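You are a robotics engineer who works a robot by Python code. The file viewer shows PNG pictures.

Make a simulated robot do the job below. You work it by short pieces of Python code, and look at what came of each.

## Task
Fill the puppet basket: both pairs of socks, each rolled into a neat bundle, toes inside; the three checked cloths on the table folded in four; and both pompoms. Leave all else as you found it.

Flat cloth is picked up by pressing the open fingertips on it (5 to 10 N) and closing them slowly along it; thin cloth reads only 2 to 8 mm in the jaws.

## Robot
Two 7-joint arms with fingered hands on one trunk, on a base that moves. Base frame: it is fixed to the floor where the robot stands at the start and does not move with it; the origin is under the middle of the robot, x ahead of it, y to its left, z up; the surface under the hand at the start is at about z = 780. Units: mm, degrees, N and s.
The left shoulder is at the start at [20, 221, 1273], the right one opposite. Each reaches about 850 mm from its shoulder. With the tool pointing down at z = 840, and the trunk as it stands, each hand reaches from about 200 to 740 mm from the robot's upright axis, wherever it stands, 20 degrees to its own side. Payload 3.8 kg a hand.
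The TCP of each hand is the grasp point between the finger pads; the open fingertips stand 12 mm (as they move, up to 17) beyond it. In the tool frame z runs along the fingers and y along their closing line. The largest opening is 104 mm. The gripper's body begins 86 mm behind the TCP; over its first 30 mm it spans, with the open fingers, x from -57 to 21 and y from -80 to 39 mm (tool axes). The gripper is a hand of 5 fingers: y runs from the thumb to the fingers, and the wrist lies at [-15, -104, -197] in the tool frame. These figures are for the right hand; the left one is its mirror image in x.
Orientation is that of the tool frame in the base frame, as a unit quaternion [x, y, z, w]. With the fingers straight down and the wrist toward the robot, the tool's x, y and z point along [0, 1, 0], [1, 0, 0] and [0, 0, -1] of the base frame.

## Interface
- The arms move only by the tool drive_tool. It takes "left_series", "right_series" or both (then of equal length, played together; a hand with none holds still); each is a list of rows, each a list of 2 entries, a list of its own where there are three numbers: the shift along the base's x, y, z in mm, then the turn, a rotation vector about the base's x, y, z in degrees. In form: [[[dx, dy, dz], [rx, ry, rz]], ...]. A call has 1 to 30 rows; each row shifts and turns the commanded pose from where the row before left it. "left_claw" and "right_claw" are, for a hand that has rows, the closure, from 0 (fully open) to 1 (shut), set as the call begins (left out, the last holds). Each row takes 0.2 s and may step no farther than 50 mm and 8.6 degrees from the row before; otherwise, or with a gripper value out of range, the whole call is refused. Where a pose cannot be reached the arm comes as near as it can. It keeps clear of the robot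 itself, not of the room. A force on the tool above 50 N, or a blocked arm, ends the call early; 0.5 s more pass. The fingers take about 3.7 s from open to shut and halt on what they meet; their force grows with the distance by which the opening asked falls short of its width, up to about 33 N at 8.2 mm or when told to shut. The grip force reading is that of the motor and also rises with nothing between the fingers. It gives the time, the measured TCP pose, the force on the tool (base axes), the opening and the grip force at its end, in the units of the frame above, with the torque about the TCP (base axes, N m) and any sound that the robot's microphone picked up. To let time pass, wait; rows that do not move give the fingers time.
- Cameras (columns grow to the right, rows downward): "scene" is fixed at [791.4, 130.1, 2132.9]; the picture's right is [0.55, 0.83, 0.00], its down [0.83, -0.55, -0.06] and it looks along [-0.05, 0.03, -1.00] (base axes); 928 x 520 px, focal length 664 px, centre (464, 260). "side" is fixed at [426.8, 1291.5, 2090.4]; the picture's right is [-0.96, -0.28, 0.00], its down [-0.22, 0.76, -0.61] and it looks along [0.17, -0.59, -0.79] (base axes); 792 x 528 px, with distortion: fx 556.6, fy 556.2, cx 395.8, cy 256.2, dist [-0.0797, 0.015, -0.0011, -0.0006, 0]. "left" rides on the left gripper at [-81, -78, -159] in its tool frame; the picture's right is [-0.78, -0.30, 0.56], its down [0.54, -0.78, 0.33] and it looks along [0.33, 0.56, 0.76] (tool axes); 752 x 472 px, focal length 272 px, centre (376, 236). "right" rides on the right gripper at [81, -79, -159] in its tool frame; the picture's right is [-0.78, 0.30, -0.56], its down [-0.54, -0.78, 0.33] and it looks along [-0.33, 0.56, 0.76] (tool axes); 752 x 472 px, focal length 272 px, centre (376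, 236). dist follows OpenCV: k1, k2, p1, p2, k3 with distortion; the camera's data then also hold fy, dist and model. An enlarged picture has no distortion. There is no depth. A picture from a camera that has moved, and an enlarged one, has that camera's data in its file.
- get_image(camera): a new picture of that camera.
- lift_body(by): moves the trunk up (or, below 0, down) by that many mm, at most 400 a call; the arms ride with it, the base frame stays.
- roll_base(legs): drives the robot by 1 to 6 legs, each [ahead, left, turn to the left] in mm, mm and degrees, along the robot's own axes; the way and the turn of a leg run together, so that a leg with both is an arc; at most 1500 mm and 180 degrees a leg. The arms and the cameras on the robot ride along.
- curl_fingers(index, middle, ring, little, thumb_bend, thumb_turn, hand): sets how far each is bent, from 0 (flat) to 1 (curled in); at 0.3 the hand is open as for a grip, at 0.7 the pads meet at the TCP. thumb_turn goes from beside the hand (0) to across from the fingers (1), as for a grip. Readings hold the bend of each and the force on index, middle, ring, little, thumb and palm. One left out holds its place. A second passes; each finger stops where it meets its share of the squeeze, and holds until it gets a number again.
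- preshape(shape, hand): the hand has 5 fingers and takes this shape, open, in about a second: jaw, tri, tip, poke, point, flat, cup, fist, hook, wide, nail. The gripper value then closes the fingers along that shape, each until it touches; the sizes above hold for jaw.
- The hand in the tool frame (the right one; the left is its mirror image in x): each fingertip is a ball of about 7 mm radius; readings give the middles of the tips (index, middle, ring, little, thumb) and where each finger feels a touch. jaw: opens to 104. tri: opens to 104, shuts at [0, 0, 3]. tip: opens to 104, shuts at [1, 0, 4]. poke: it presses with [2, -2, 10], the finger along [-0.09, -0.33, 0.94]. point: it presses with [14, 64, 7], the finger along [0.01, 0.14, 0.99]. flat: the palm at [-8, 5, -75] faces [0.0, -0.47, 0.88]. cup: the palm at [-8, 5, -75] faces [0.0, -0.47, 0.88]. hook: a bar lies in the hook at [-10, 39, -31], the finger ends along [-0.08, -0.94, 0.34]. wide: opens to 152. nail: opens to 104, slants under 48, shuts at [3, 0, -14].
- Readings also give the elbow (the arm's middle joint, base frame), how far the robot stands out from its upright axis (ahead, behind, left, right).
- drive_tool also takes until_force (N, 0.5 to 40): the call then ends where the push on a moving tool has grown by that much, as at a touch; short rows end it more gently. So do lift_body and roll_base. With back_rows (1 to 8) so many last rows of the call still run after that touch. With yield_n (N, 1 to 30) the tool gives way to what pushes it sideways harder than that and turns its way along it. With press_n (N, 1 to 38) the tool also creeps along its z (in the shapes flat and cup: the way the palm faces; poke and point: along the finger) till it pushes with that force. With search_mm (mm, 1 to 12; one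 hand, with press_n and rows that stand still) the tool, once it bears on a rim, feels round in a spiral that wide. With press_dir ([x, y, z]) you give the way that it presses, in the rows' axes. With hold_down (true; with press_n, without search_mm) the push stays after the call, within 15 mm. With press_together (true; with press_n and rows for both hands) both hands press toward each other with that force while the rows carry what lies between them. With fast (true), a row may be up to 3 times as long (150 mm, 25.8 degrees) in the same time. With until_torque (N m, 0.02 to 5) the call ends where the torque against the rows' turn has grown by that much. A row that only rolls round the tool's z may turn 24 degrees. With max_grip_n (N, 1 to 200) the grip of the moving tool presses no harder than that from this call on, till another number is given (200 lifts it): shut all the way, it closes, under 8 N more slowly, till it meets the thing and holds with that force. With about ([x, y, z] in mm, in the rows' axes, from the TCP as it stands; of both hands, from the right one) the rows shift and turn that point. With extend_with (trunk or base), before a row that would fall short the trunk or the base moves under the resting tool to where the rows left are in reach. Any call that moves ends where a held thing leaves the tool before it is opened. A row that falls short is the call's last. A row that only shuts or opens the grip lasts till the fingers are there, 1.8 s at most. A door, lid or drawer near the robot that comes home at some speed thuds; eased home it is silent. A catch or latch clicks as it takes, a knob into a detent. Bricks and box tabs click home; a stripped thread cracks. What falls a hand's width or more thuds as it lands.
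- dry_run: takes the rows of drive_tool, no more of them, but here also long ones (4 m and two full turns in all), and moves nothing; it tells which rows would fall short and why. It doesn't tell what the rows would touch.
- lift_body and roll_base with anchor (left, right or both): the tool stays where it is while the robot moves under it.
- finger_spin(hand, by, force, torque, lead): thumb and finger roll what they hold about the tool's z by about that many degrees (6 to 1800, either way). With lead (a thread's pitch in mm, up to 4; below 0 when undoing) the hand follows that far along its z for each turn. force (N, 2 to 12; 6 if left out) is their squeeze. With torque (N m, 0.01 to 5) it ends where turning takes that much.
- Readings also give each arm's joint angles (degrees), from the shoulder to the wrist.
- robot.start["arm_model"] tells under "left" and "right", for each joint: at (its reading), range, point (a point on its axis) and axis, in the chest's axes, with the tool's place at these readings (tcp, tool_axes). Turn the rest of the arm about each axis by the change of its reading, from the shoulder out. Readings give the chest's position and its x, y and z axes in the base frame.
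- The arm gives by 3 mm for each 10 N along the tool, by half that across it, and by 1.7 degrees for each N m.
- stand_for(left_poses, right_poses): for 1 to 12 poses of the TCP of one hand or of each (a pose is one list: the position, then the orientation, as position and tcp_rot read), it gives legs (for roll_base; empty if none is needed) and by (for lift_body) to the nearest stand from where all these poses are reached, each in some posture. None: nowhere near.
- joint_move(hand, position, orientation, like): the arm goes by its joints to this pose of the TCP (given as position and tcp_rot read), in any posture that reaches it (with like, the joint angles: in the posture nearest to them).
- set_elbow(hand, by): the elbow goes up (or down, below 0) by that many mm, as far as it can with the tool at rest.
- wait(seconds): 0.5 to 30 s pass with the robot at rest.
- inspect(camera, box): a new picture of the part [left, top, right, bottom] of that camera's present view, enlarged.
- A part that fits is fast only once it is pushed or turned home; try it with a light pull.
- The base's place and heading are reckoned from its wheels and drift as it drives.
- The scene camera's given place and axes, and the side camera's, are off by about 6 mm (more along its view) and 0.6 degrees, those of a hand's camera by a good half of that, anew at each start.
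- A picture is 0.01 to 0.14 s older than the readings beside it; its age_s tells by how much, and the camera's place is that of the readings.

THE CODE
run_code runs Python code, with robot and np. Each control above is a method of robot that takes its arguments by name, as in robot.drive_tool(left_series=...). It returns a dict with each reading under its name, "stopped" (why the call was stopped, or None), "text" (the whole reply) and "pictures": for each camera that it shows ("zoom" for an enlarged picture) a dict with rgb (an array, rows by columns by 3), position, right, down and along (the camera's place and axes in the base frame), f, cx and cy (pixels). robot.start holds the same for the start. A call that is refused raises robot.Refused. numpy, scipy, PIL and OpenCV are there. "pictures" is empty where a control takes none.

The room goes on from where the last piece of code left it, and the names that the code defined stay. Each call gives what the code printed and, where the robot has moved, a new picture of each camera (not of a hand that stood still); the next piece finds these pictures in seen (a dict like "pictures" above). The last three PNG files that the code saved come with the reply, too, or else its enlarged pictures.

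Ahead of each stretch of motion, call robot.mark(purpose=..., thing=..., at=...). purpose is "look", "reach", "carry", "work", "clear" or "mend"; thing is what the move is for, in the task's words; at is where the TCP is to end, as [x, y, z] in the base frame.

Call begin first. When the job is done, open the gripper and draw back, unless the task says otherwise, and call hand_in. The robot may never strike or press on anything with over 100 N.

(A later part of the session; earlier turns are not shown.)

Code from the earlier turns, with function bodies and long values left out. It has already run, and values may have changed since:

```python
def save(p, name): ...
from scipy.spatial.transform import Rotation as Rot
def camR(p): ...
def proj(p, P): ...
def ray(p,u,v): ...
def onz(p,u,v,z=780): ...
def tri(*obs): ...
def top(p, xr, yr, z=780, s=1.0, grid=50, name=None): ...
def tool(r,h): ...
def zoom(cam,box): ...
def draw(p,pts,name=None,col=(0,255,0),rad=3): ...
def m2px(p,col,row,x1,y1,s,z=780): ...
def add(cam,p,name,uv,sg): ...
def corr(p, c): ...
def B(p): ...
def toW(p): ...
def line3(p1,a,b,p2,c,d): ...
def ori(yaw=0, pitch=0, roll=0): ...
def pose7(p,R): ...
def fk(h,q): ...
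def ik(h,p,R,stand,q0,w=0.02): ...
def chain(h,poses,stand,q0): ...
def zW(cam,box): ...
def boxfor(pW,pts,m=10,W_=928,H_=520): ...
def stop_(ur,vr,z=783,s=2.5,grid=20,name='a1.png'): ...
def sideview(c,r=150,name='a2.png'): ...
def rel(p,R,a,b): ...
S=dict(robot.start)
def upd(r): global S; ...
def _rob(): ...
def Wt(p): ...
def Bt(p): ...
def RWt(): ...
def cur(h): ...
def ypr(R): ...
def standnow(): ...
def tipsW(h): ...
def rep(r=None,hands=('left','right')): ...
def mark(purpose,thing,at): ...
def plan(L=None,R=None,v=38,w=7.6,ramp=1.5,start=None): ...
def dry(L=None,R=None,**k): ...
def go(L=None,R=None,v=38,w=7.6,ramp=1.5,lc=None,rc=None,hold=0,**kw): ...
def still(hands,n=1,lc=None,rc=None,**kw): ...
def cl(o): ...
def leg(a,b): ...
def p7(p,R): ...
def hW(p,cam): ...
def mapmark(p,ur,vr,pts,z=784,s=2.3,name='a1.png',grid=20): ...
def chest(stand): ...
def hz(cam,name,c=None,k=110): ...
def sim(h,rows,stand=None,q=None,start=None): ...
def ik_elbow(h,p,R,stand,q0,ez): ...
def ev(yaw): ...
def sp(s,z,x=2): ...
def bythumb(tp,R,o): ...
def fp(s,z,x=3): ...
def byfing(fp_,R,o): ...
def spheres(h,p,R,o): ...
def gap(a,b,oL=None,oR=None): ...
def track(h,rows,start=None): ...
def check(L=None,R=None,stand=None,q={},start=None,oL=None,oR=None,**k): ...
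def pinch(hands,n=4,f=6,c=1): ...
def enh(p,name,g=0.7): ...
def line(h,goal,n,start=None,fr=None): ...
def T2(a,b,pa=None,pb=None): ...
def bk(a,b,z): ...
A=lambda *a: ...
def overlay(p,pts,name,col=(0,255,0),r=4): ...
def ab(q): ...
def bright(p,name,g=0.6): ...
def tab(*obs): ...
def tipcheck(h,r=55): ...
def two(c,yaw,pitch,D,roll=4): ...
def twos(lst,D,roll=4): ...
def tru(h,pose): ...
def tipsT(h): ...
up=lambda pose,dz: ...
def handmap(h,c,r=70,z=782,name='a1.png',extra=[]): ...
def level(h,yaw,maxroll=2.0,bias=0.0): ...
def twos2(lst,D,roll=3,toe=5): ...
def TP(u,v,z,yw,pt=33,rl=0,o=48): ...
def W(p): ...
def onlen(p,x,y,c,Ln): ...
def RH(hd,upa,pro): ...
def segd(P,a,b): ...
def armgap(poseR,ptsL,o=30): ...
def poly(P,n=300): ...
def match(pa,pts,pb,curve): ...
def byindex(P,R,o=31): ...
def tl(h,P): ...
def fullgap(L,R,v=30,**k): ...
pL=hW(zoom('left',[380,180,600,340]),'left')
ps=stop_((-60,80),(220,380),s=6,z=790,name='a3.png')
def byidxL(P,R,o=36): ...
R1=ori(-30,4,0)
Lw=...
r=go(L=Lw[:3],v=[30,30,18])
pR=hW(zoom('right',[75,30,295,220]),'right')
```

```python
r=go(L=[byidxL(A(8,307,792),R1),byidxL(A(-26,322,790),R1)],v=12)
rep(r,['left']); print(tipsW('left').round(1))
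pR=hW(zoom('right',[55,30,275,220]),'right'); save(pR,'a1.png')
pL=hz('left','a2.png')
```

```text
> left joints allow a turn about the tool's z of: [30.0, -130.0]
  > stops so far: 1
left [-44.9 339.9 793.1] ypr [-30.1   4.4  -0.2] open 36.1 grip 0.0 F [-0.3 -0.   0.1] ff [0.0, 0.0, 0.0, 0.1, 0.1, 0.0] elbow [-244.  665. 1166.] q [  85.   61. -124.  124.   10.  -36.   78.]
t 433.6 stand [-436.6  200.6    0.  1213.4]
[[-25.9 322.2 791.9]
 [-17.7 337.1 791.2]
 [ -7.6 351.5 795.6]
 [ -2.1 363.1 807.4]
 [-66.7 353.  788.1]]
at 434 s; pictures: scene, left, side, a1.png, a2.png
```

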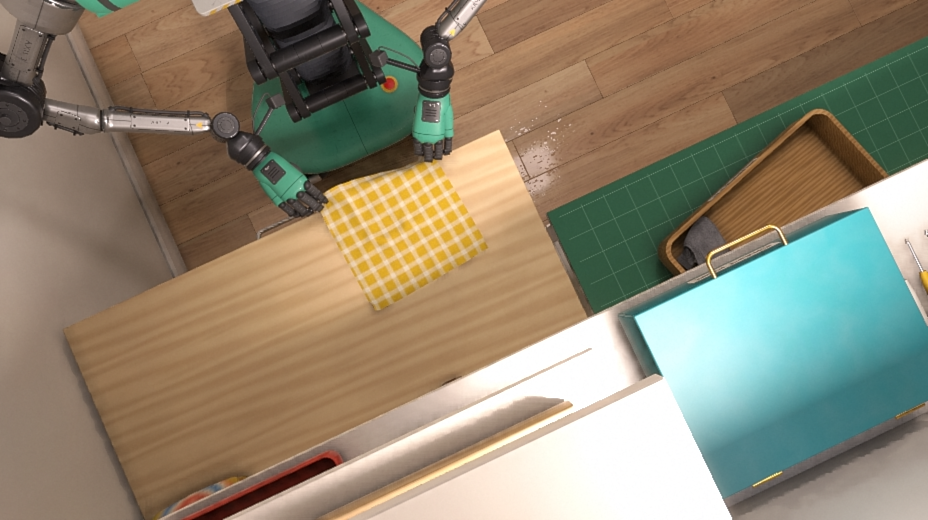

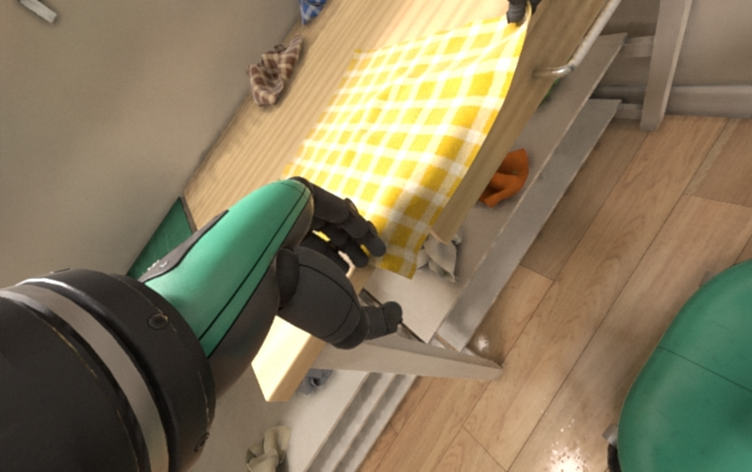

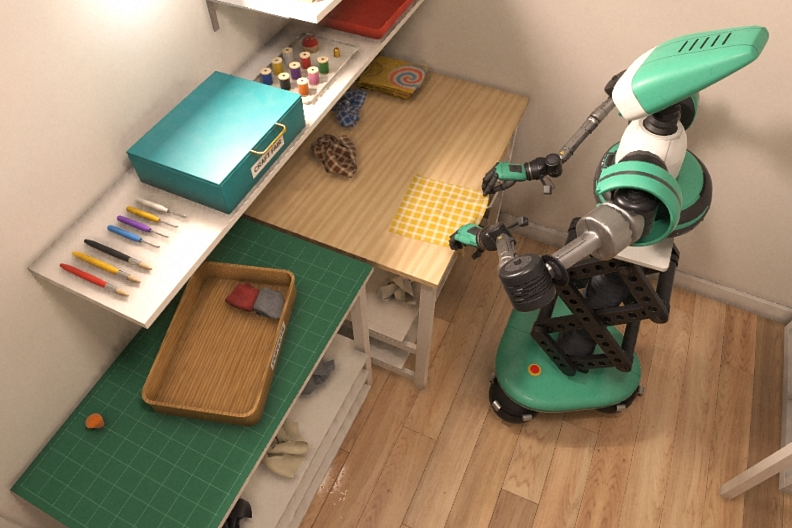

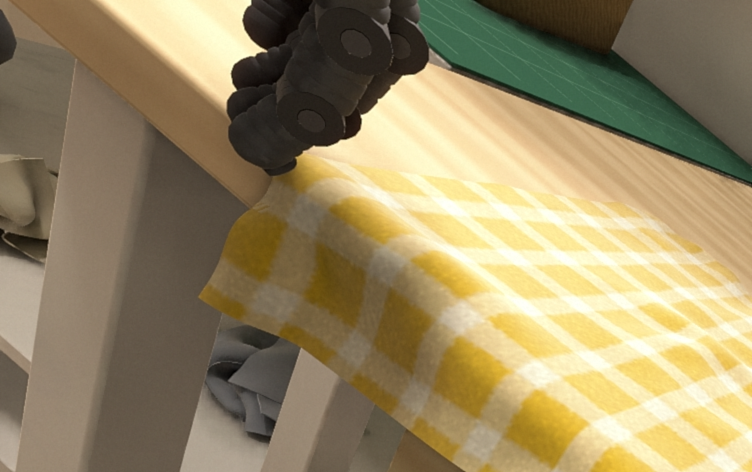

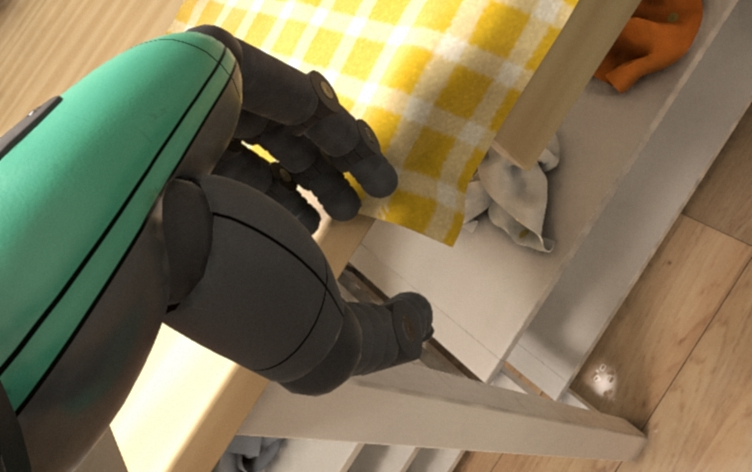

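```python
ps=stop_((-60,260),(60,400),s=3,z=782,name='a3.png')
print({k_:v_ for k_,v_ in S.items() if 'torque' in k_})
```

```text
{'left_wrist_torque': [0.03, -0.05, -0.01], 'right_wrist_torque': [-0.03, -0.03, -0.11]}
at 434 s; pictures: a3.png
```

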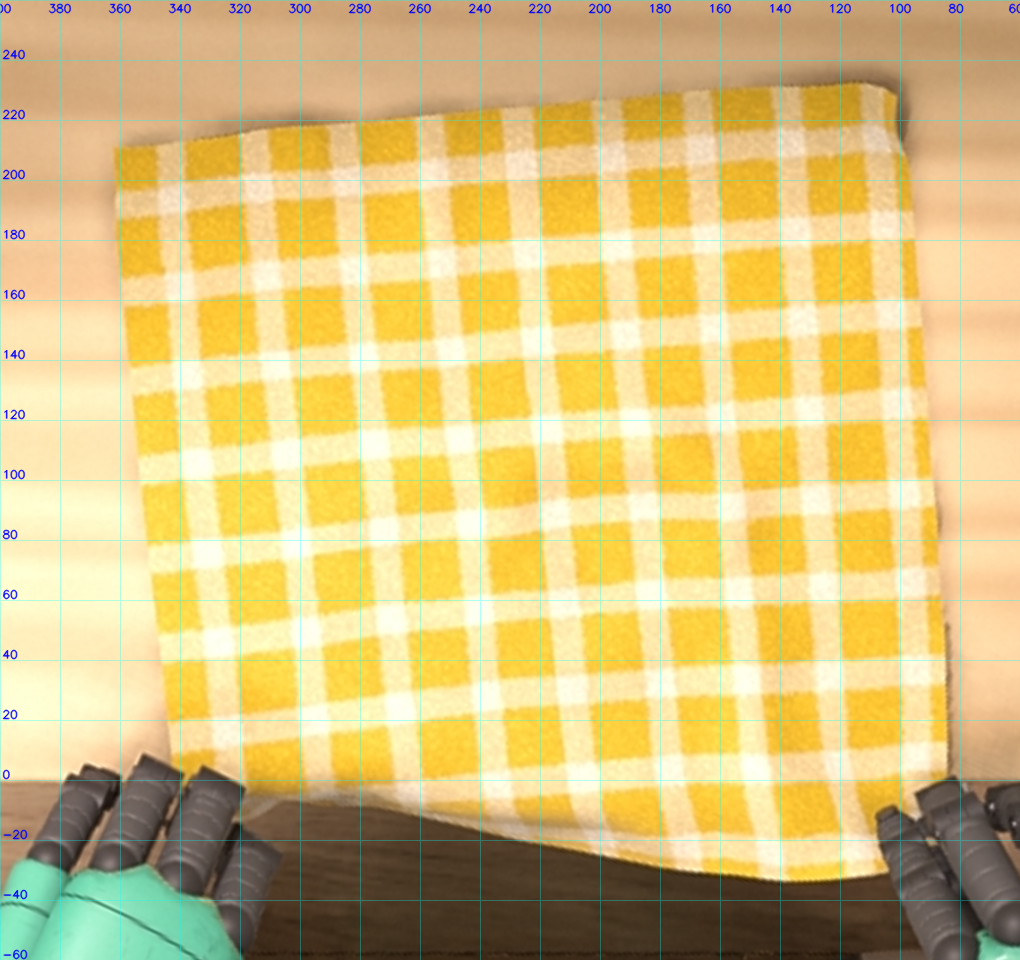

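```python
PL=(A(80.5,318,800),ori(5-13,1.5,0)); PR=tru('right',(A(97.7,122,802),ori(5+13,2,-1.5)))
Rw=[(A(-36,94,806),ori(20,30,2)),(A(-30,100,850),ori(19,20,1)),up(PR,40),PR]
Lw=[(A(-46,340,812),ori(-28,4,0)),(A(-10,335,845),ori(-20,3,0)),up(PL,36),PL]
print(check(L=Lw,R=Rw,oL=70,oR=70,v=28))
mark('clear','yellow checked cloth',Rw[0][0])
r=still(['right'],2,rc=cl(20))
mark('reach','yellow checked cloth',PR[0])
r=go(L=Lw,R=Rw,v=[14,24,28,16],lc=cl(70),rc=cl(70))
rep(r); print(tipsW('left').round(1)); print(tipsT('right').round(1))
print(S['left_wrist_torque'],S['right_wrist_torque'])
a_=handmap('left',A(80,318),name='a1.png'); b_=handmap('right',A(98,122),name='a2.png')
ps=stop_((-60,260),(60,400),s=3,z=782,name='a3.png')
```

```text
left 11 rows err 0.0 0.0 elbow v min 594.0 z min 1162.0 wrist v min 348.0 z min 989.0 cam z min 953.0   
   q min [  86.   41. -124.  102.   11.  -50.   77.] max [  92.   62. -115.  128.   35.  -38.   85.] end [  86.   41. -116.  102.   30.  -48.   85.]
right 11 rows err 0.0 0.0 elbow v min -268.0 z min 1063.0 wrist v min 6.0 z min 914.0 cam z min 898.0   
   q min [ 33.  38. -84.  94. -45. -56.  53.] max [ 65.  63. -82. 131.  34. -43. 104.] end [ 62.  38. -84.  94.  30. -52.  54.]
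hand gap 22
True
  > left joints allow a turn about the tool's z of: [40.0, -150.0]
  > right joints allow a turn about the tool's z of: [130.0, -110.0]
  > stops so far: 1
left [ 81.1 317.9 799.7] ypr [-8.   1.4  0.1] open 68.8 grip 0.0 F [-0.3  0.2  0.5] ff [0.1, 0.0, 0.0, 0.1, 0.1, 0.0] elbow [-168.  593. 1162.] q [  86.   41. -116.  101.   30.  -48.   85.]
right [101.6 126.  802.5] ypr [17.9  1.8 -1.6] open 69.5 grip 0.1 F [-0.2  0.3 -0.3] ff [0.0, 0.1, 0.0, 0.0, 0.1, 0.1] elbow [-188. -176. 1079.] q [ 62.  38. -85.  95.  30. -52.  55.]
t 438.8 stand [-436.6  200.6    0.  1213.4]
[[122.4 306.2 797.3]
 [125.  323.  797.1]
 [126.8 340.4 800.3]
 [126.8 353.3 813.5]
 [ 38.7 323.6 796. ]]
[[135.8 140.5 799.8]
 [141.2 125.2 800. ]
 [146.2 110.3 804.6]
 [151.1  94.6 818.4]
 [ 56.5 109.5 798.2]]
[0.01, 0.0, -0.02] [-0.01, -0.06, -0.04]
at 439 s; pictures: scene, right, left, side, a1.png, a2.png, a3.png
```

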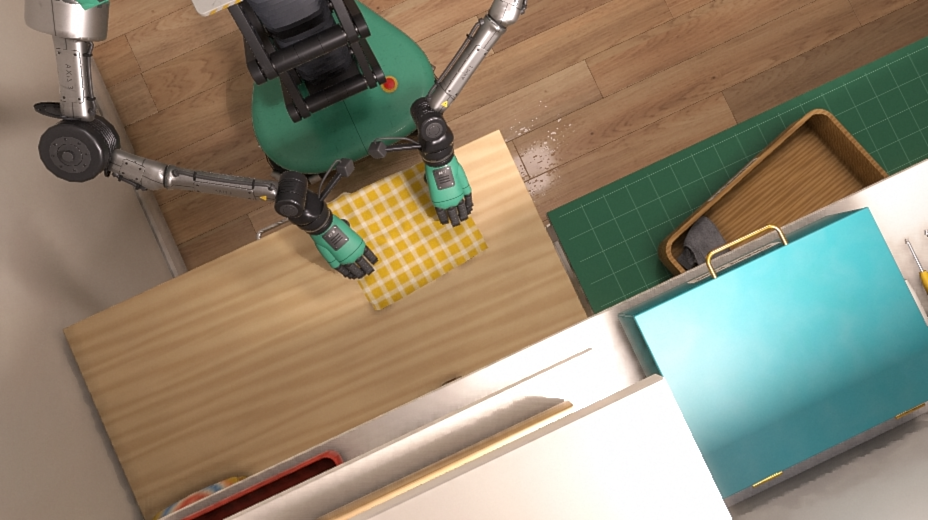

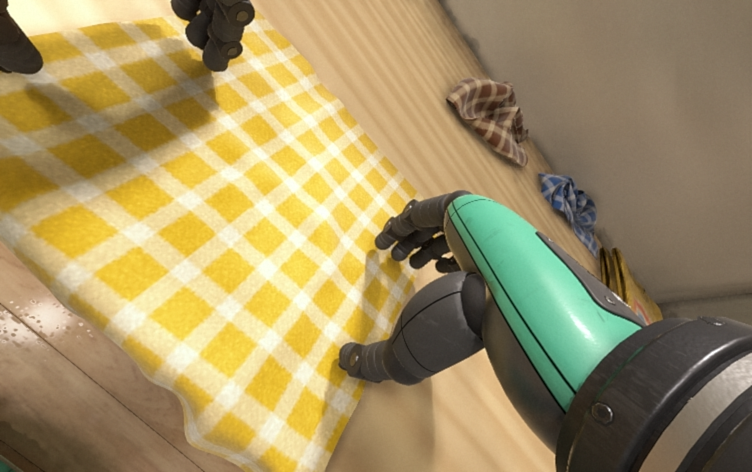

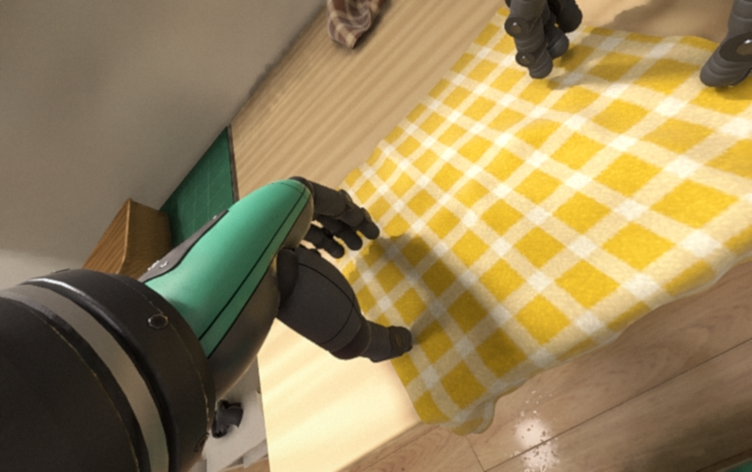

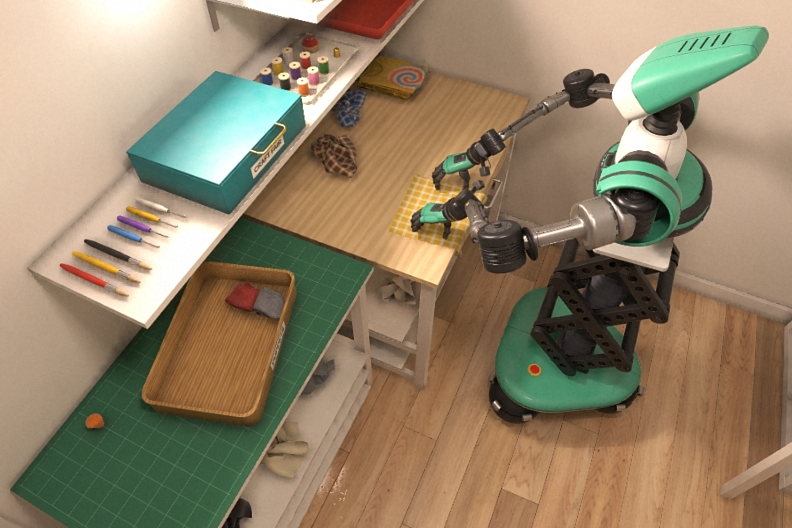

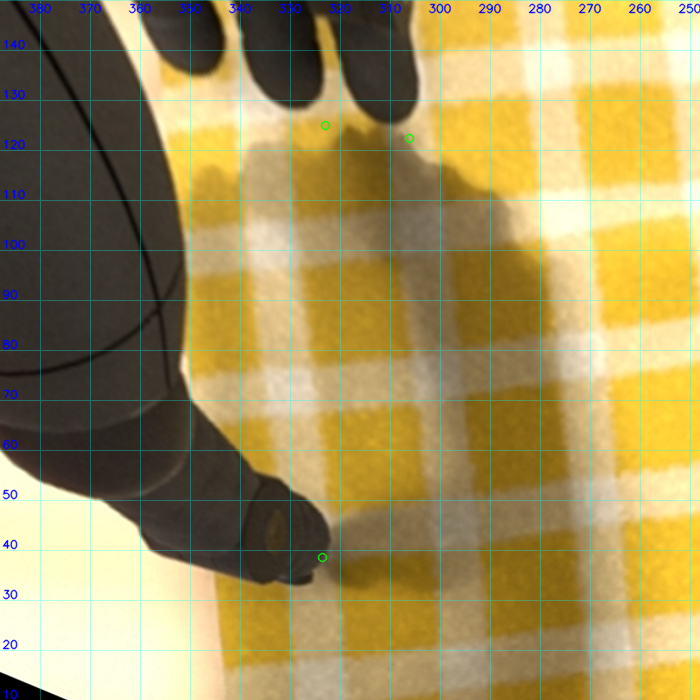

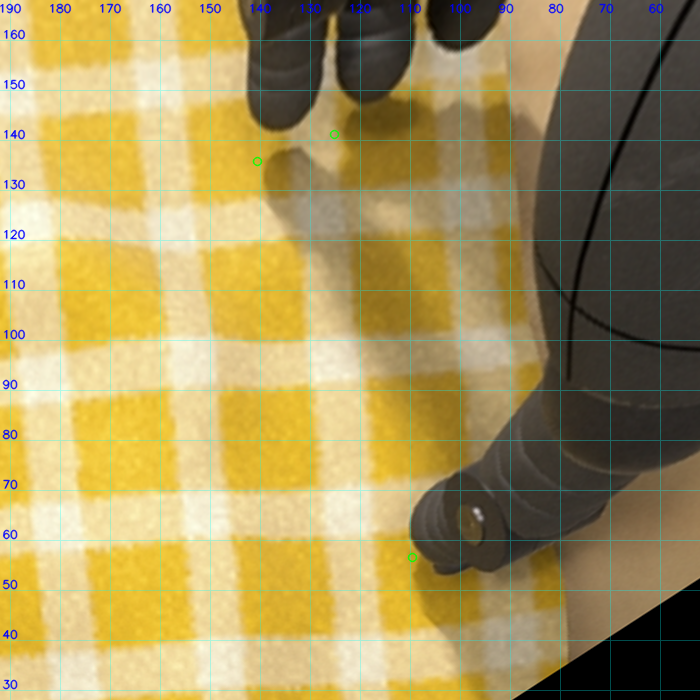

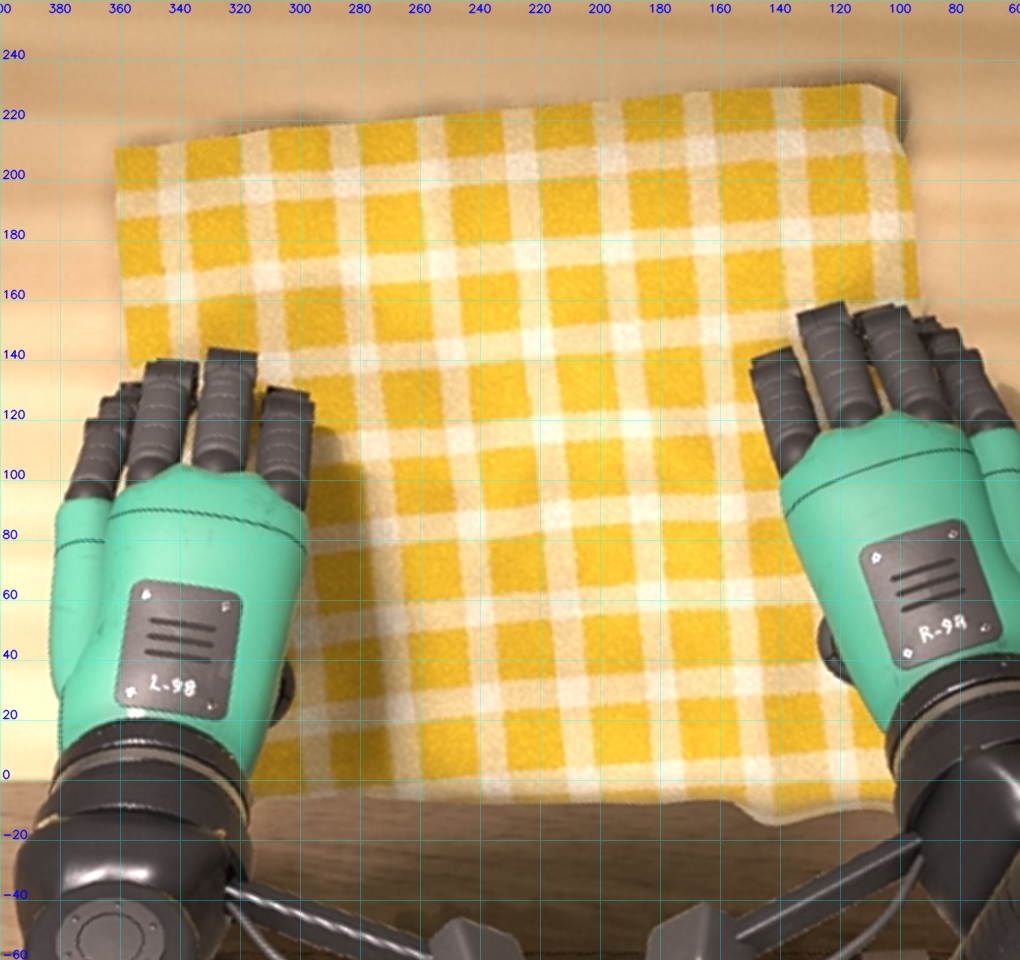

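```python
r=still(['left','right'],3); T0={h:RWt().apply(S[h+'_wrist_torque']) for h in('left','right')}; F0={h:RWt().apply(S[h+'_ft_force']) for h in('left','right')}
PL=(PL[0]+A(-4,0,-7),PL[1]); PR=(PR[0]+A(1,0,-7),PR[1])
mark('work','yellow checked cloth',PR[0])
r=go(L=[PL],R=[PR],v=8)
r=still(['left','right'],4,press_n=7)
rep(r)
def cop(h):
    F=RWt().apply(S[h+'_ft_force'])-F0[h]; Tq=RWt().apply(S[h+'_wrist_torque'])-T0[h]
    print(h,'F',F.round(1),'T',Tq.round(2),'cop u,v',round(-Tq[1]/F[2]*1000),round(Tq[0]/F[2]*1000),'tips z',tipsW(h)[:,2].round(1))
cop('left'); cop('right')
```

```text
> left joints allow a turn about the tool's z of: [40.0, -160.0]
  > right joints allow a turn about the tool's z of: [130.0, -30.0]
  > stops so far: 1
left [ 76.3 317.5 790.2] ypr [-8.   1.1  0.2] open 71.8 grip 0.1 F [0.1 0.5 7.7] ff [0.0, 0.1, 0.1, 0.1, 0.1, 0.0] elbow [-168.  592. 1155.] q [  84.   41. -116.  101.   29.  -48.   86.]
right [103.  125.5 794.8] ypr [17.9  1.6 -1.5] open 68.8 grip 0.0 F [0.3 0.2 6.6] ff [0.0, 0.0, 0.0, 0.0, 0.1, 0.0] elbow [-188. -172. 1076.] q [ 62.  37. -85.  93.  30. -51.  54.]
t 441.7 stand [-436.6  200.6    0.  1213.5]
left F [0.6 0.4 7.2] T [ 0.09  0.38 -0.03] cop u,v -52 12 tips z [787.6 787.5 790.6 803.8 785.7]
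right F [ 0.4 -0.1  6.8] T [-0.07  0.34  0.02] cop u,v -50 -11 tips z [792.  792.3 796.8 810.5 790.8]
at 442 s; pictures: scene, right, left, side
```

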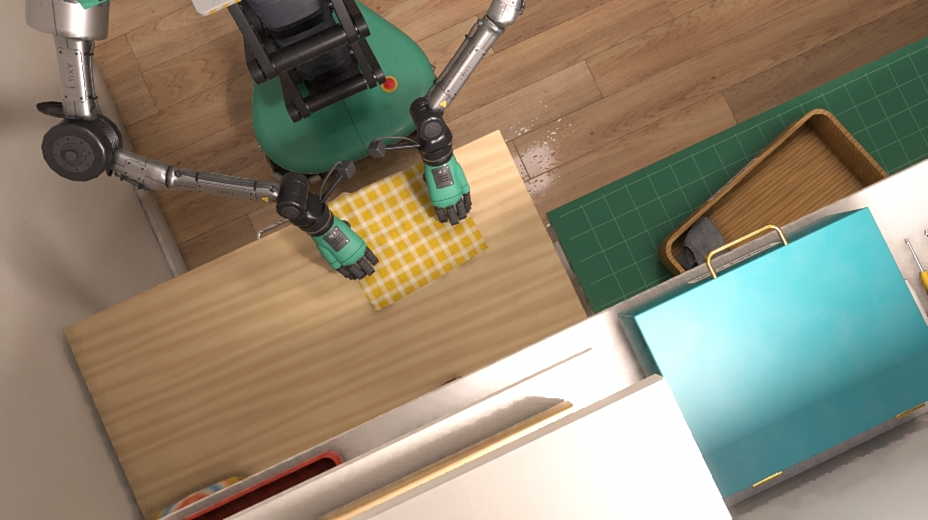

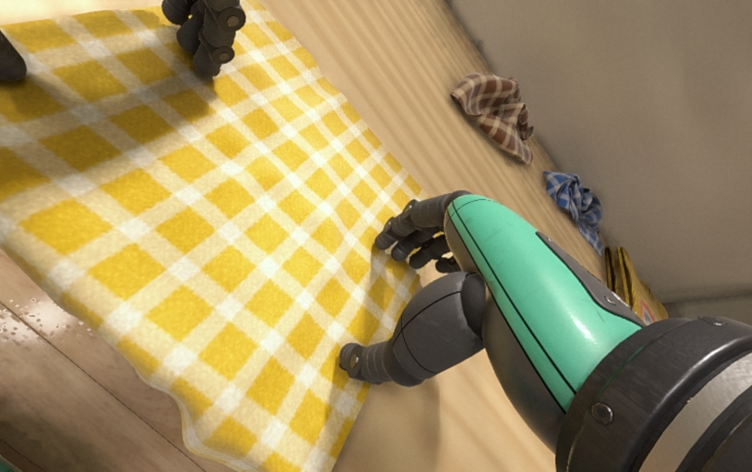

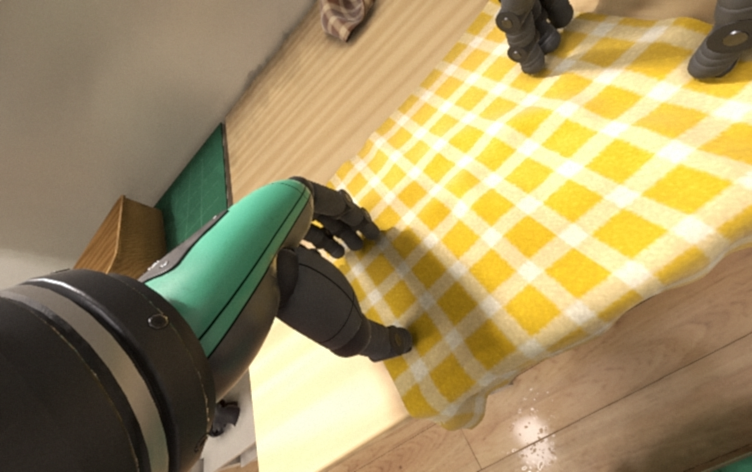

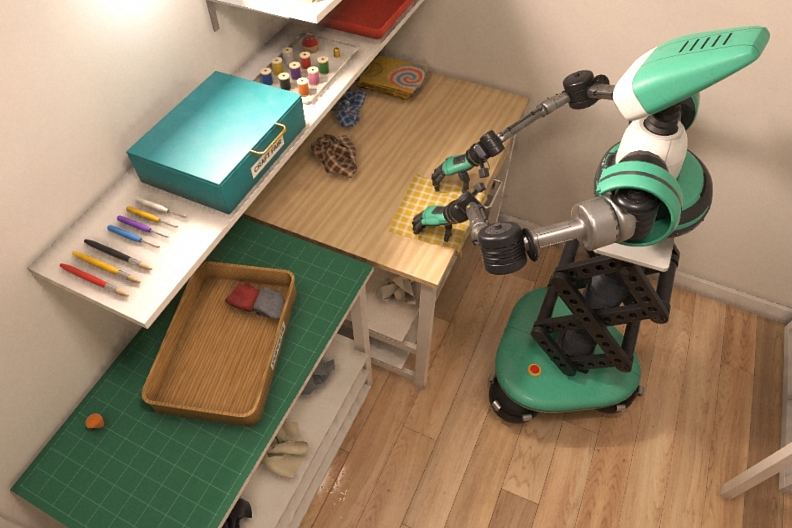

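```python
def tip(h,dp):
    p_,R_=cur(h); ax=Rot.from_euler('z',ypr(R_)[0],degrees=True).apply([0,-1,0])
    return RWt().inv().apply(ax*dp).round(3).tolist()
r=upd(robot.drive_tool(left_series=[[[0,0,-1.2],tip('left',-1.7)]]+[[[0,0,0],[0,0,0]]]*3,right_series=[[[0,0,-1.2],tip('right',-1.7)]]+[[[0,0,0],[0,0,0]]]*3,press_n=7))
rep(r); cop('left'); cop('right')
print(S['left_fingertips'],S['right_fingertips'])
```

```text
> left joints allow a turn about the tool's z of: [40.0, -150.0]
  > right joints allow a turn about the tool's z of: [120.0, -110.0]
  > stops so far: 1
left [ 76.3 318.  789.6] ypr [-8.1  0.3  0. ] open 68.8 grip 0.1 F [-0.7  1.8  6.7] ff [0.1, 0.1, 0.0, 0.0, 0.0, 0.1] elbow [-167.  591. 1156.] q [  84.   40. -116.  100.   31.  -47.   84.]
right [103.4 125.7 794.3] ypr [18.   0.4 -1.5] open 71.1 grip 7.5 F [-0.3 -0.2  6.9] ff [0.1, 0.0, 0.0, 0.0, 0.0, 0.1] elbow [-185. -169. 1077.] q [ 62.  36. -85.  92.  32. -52.  53.]
t 443.0 stand [-436.6  200.6    0.  1213.4]
left F [-0.2  1.7  6.2] T [ 0.05  0.03 -0.01] cop u,v -4 7 tips z [786.4 786.2 789.4 802.6 785.9]
right F [-0.1 -0.6  7.1] T [-0.05  0.11  0.01] cop u,v -16 -7 tips z [790.6 790.9 795.8 809.1 791.2]
[[-5.9, 42.4, 3.4], [11.1, 42.7, 3.6], [28.6, 42.1, 0.5], [41.4, 40.6, -12.7], [-0.9, -42.7, 3.5]] [[5.4, 41.9, 3.8], [-10.8, 42.3, 4.0], [-27.2, 41.2, -0.5], [-43.5, 42.9, -13.4], [0.2, -43.1, 2.8]]
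at 443 s; pictures: scene, left, side
```

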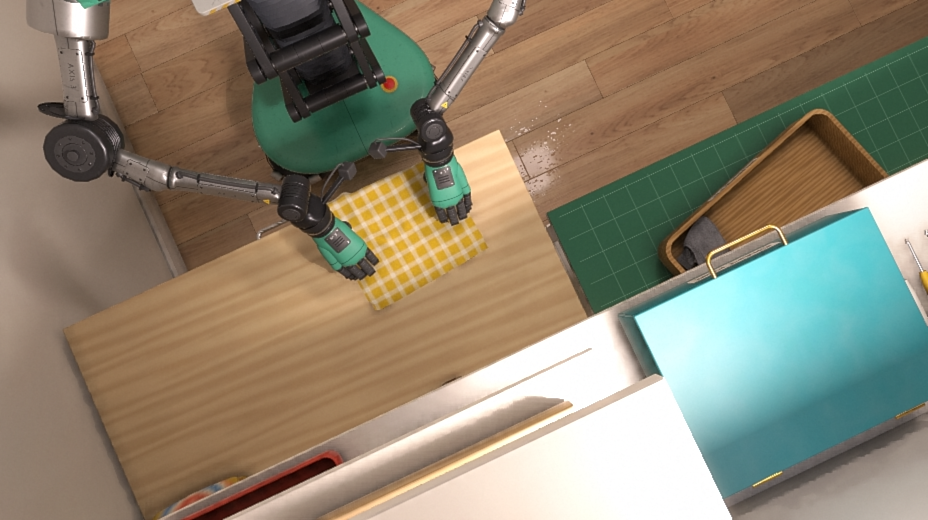

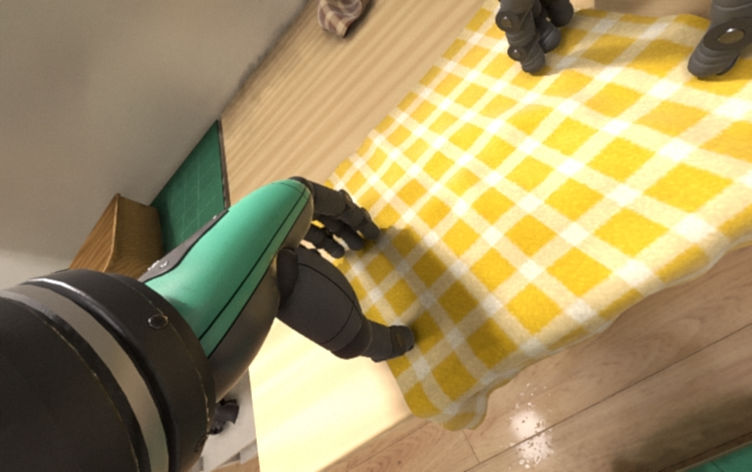

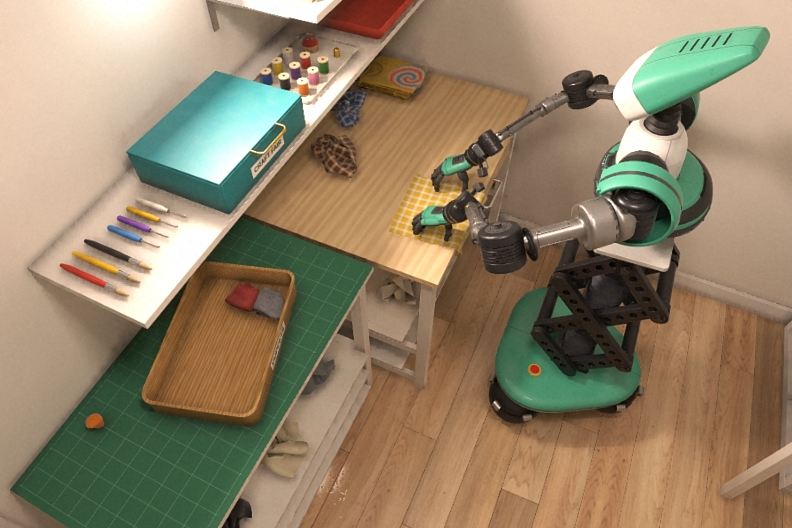

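```python
r=still(['left','right'],3,lc=cl(34),rc=cl(34),press_n=7)
rep(r); cop('left'); cop('right')
hz('left','a1.png'); hz('right','a2.png')
ps=stop_((-60,260),(60,400),s=3,z=782,name='a3.png')
```

```text
> left joints allow a turn about the tool's z of: [40.0, -150.0]
  > right joints allow a turn about the tool's z of: [120.0, -110.0]
  > stops so far: 1
left [ 76.9 317.4 788.6] ypr [-8.1  0.3 -0.1] open 16.0 grip 0.4 F [0.5 0.1 8.7] ff [0.0, 0.0, 0.1, 0.0, 0.1, 0.1] elbow [-167.  590. 1156.] q [  84.   40. -116.  100.   31.  -47.   84.]
right [104.5 126.5 793.6] ypr [18.   0.8 -1.3] open 13.3 grip 0.9 F [1.8 1.5 9.2] ff [0.5, 0.0, 0.1, 0.0, 0.0, 0.0] elbow [-186. -170. 1076.] q [ 62.  36. -85.  92.  32. -51.  53.]
t 445.8 stand [-436.6  200.6    0.  1213.5]
left F [ 1.  -0.   8.2] T [ 0.01 -0.02  0.  ] cop u,v 2 2 tips z [785.5 785.8 788.1 800.6 786.4]
right F [2.  1.1 9.4] T [ 0.09 -0.01  0.02] cop u,v 1 10 tips z [791.1 790.4 793.1 806.9 791.3]
at 446 s; pictures: scene, right, left, side, a1.png, a2.png, a3.png
```

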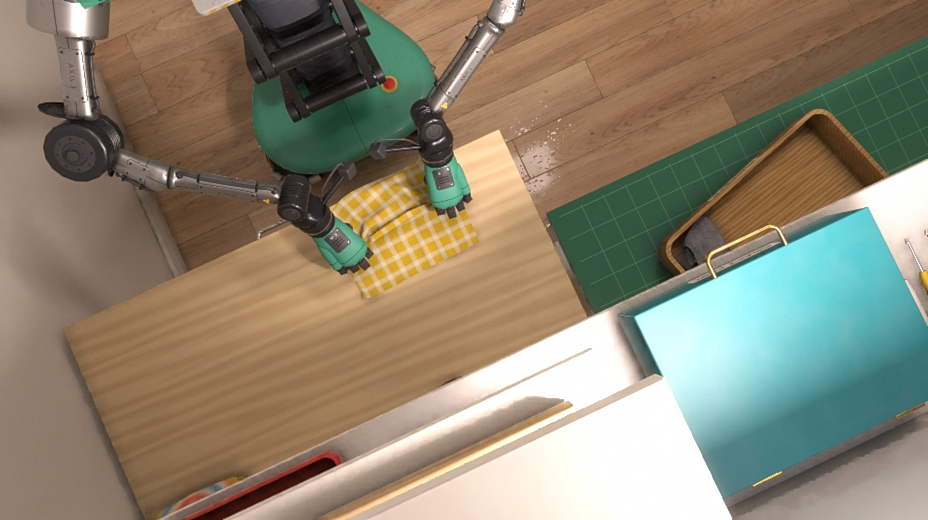

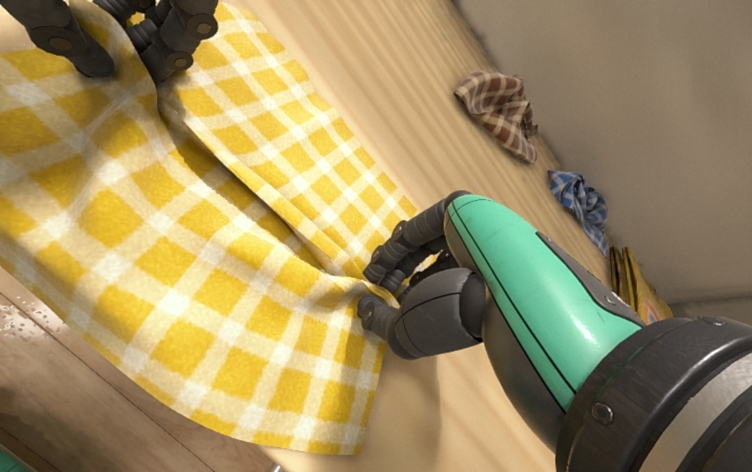

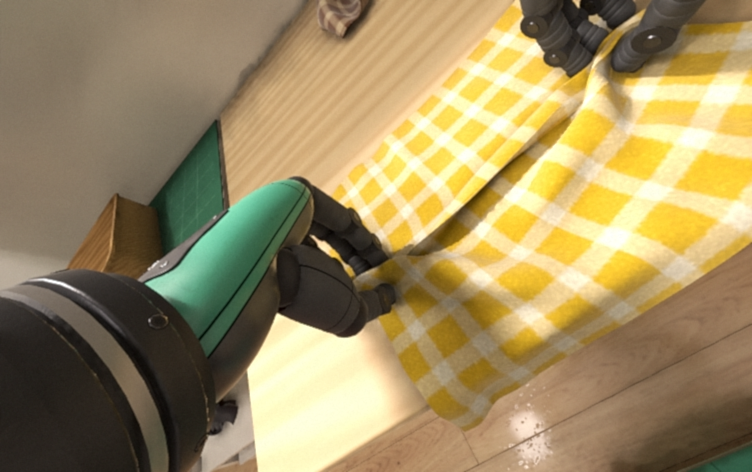

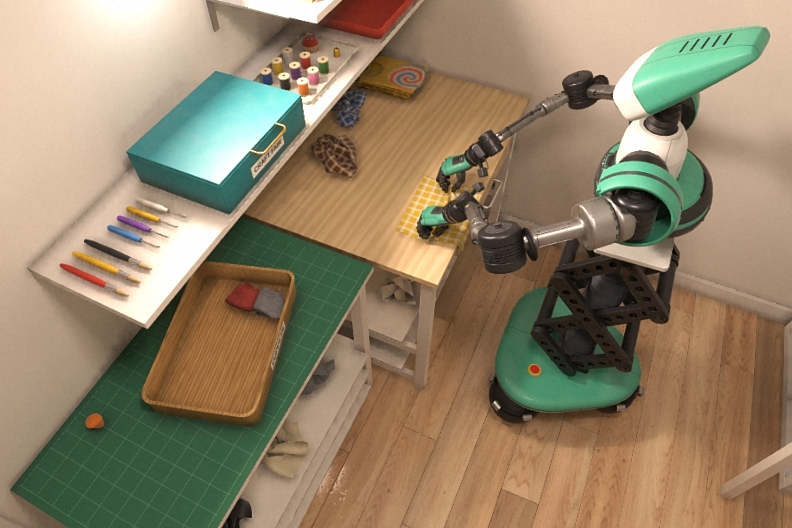

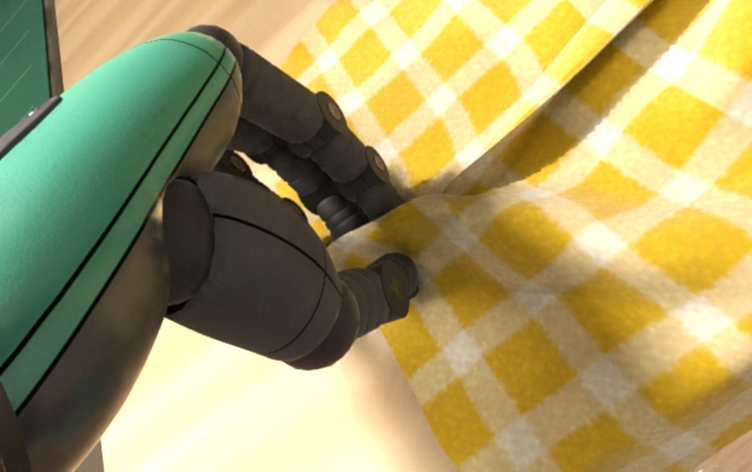

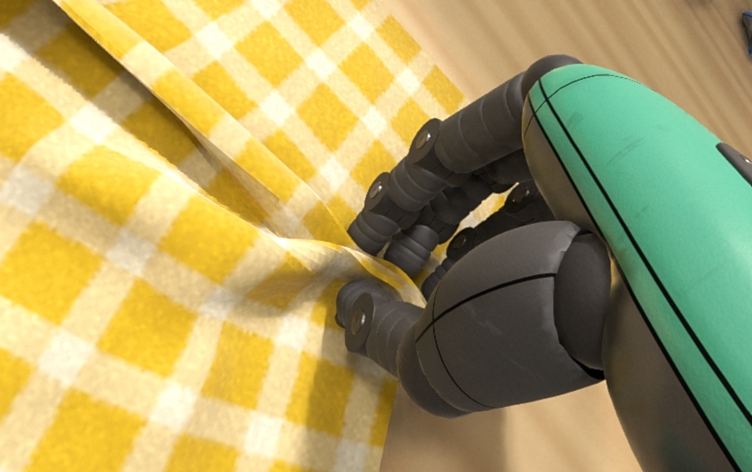

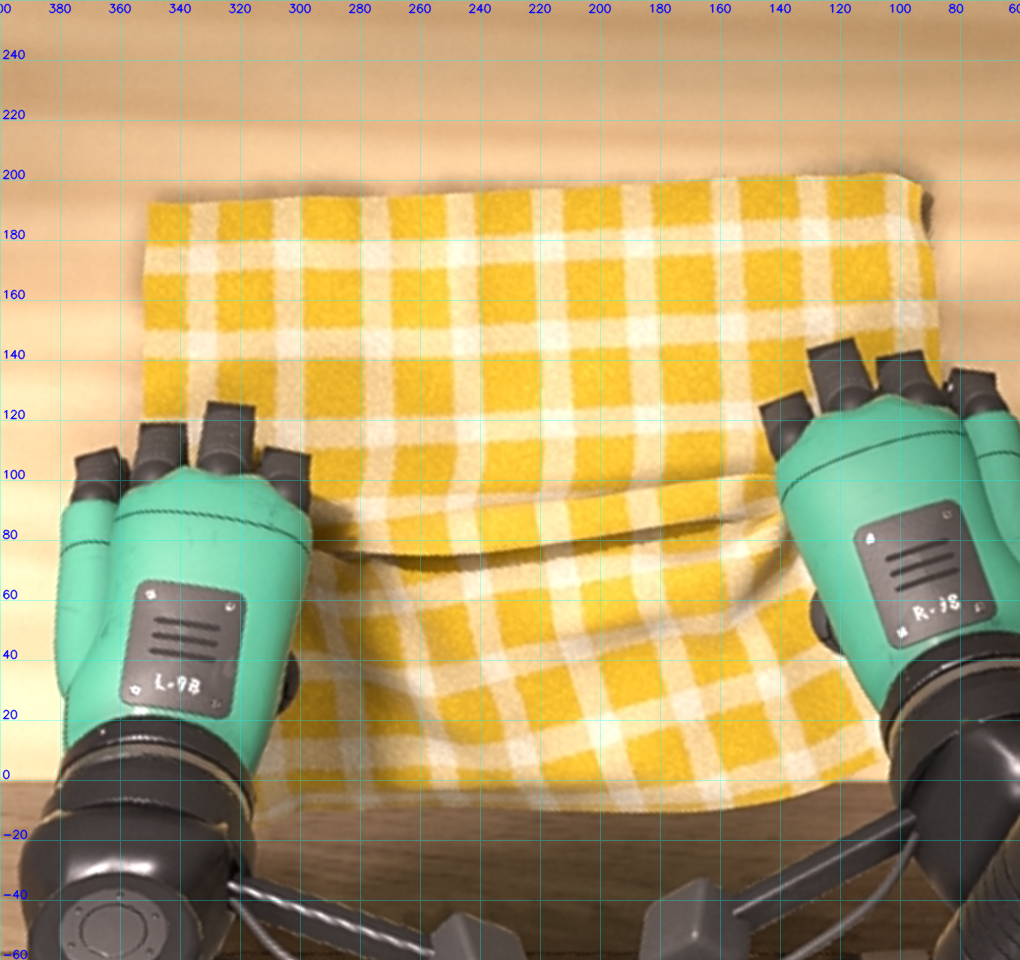

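```python
r=still(['left','right'],3,lc=1,rc=1,press_n=6)
rep(r)
pl_,Rl_=cur('left'); pr_,Rr_=cur('right')
mark('work','yellow checked cloth',pr_+A(0,0,50))
r=go(L=[(pl_+A(0,0,16),Rl_),(pl_+A(6,1,50),ori(-8,4,0))],R=[(pr_+A(0,0,13),Rr_),(pr_+A(4,0,46),ori(18,4,0))],v=[10,18])
rep(r)
hz('left','a1.png'); hz('right','a2.png')
```

```text
> left joints allow a turn about the tool's z of: [40.0, -150.0]
  > right joints allow a turn about the tool's z of: [120.0, -100.0]
  > stops so far: 1
left [ 75.9 316.4 789.1] ypr [-8.2  0.2 -0.3] open 4.2 grip 33.0 F [-0.7 -1.3  7.7] ff [0.0, 0.0, 0.0, 0.0, 0.1, 0.0] elbow [-167.  590. 1156.] q [  84.   40. -116.  100.   31.  -47.   84.]
right [103.3 126.1 794. ] ypr [18.   0.7 -1.4] open 4.2 grip 32.9 F [-0.3  0.3  7.9] ff [0.8, 0.0, 0.0, 0.0, 0.1, 0.1] elbow [-186. -170. 1076.] q [ 62.  36. -85.  92.  32. -51.  53.]
t 447.2 stand [-436.7  200.5    0.  1213.5]
  > left joints allow a turn about the tool's z of: [40.0, -130.0]
  > right joints allow a turn about the tool's z of: [140.0, -120.0]
  > stops so far: 1
left [ 82.3 319.5 834.6] ypr [-8.1  3.4  0.3] open 0.0 grip 32.6 F [-0.2  0.1  0.3] ff [0.0, 0.0, 0.1, 0.0, 0.1, 0.0] elbow [-174.  605. 1176.] q [  89.   44. -115.  106.   31.  -50.   84.]
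right [107.3 124.6 835.3] ypr [18.   3.2 -0.1] open 0.0 grip 33.0 F [-0.2  0.4 -0.3] ff [0.1, 0.0, 0.0, 0.0, 0.0, 0.0] elbow [-190. -186. 1088.] q [ 63.  40. -82.  98.  33. -53.  53.]
t 449.0 stand [-436.6  200.6    0.  1213.3]
at 449 s; pictures: scene, right, left, side, a1.png, a2.png
```

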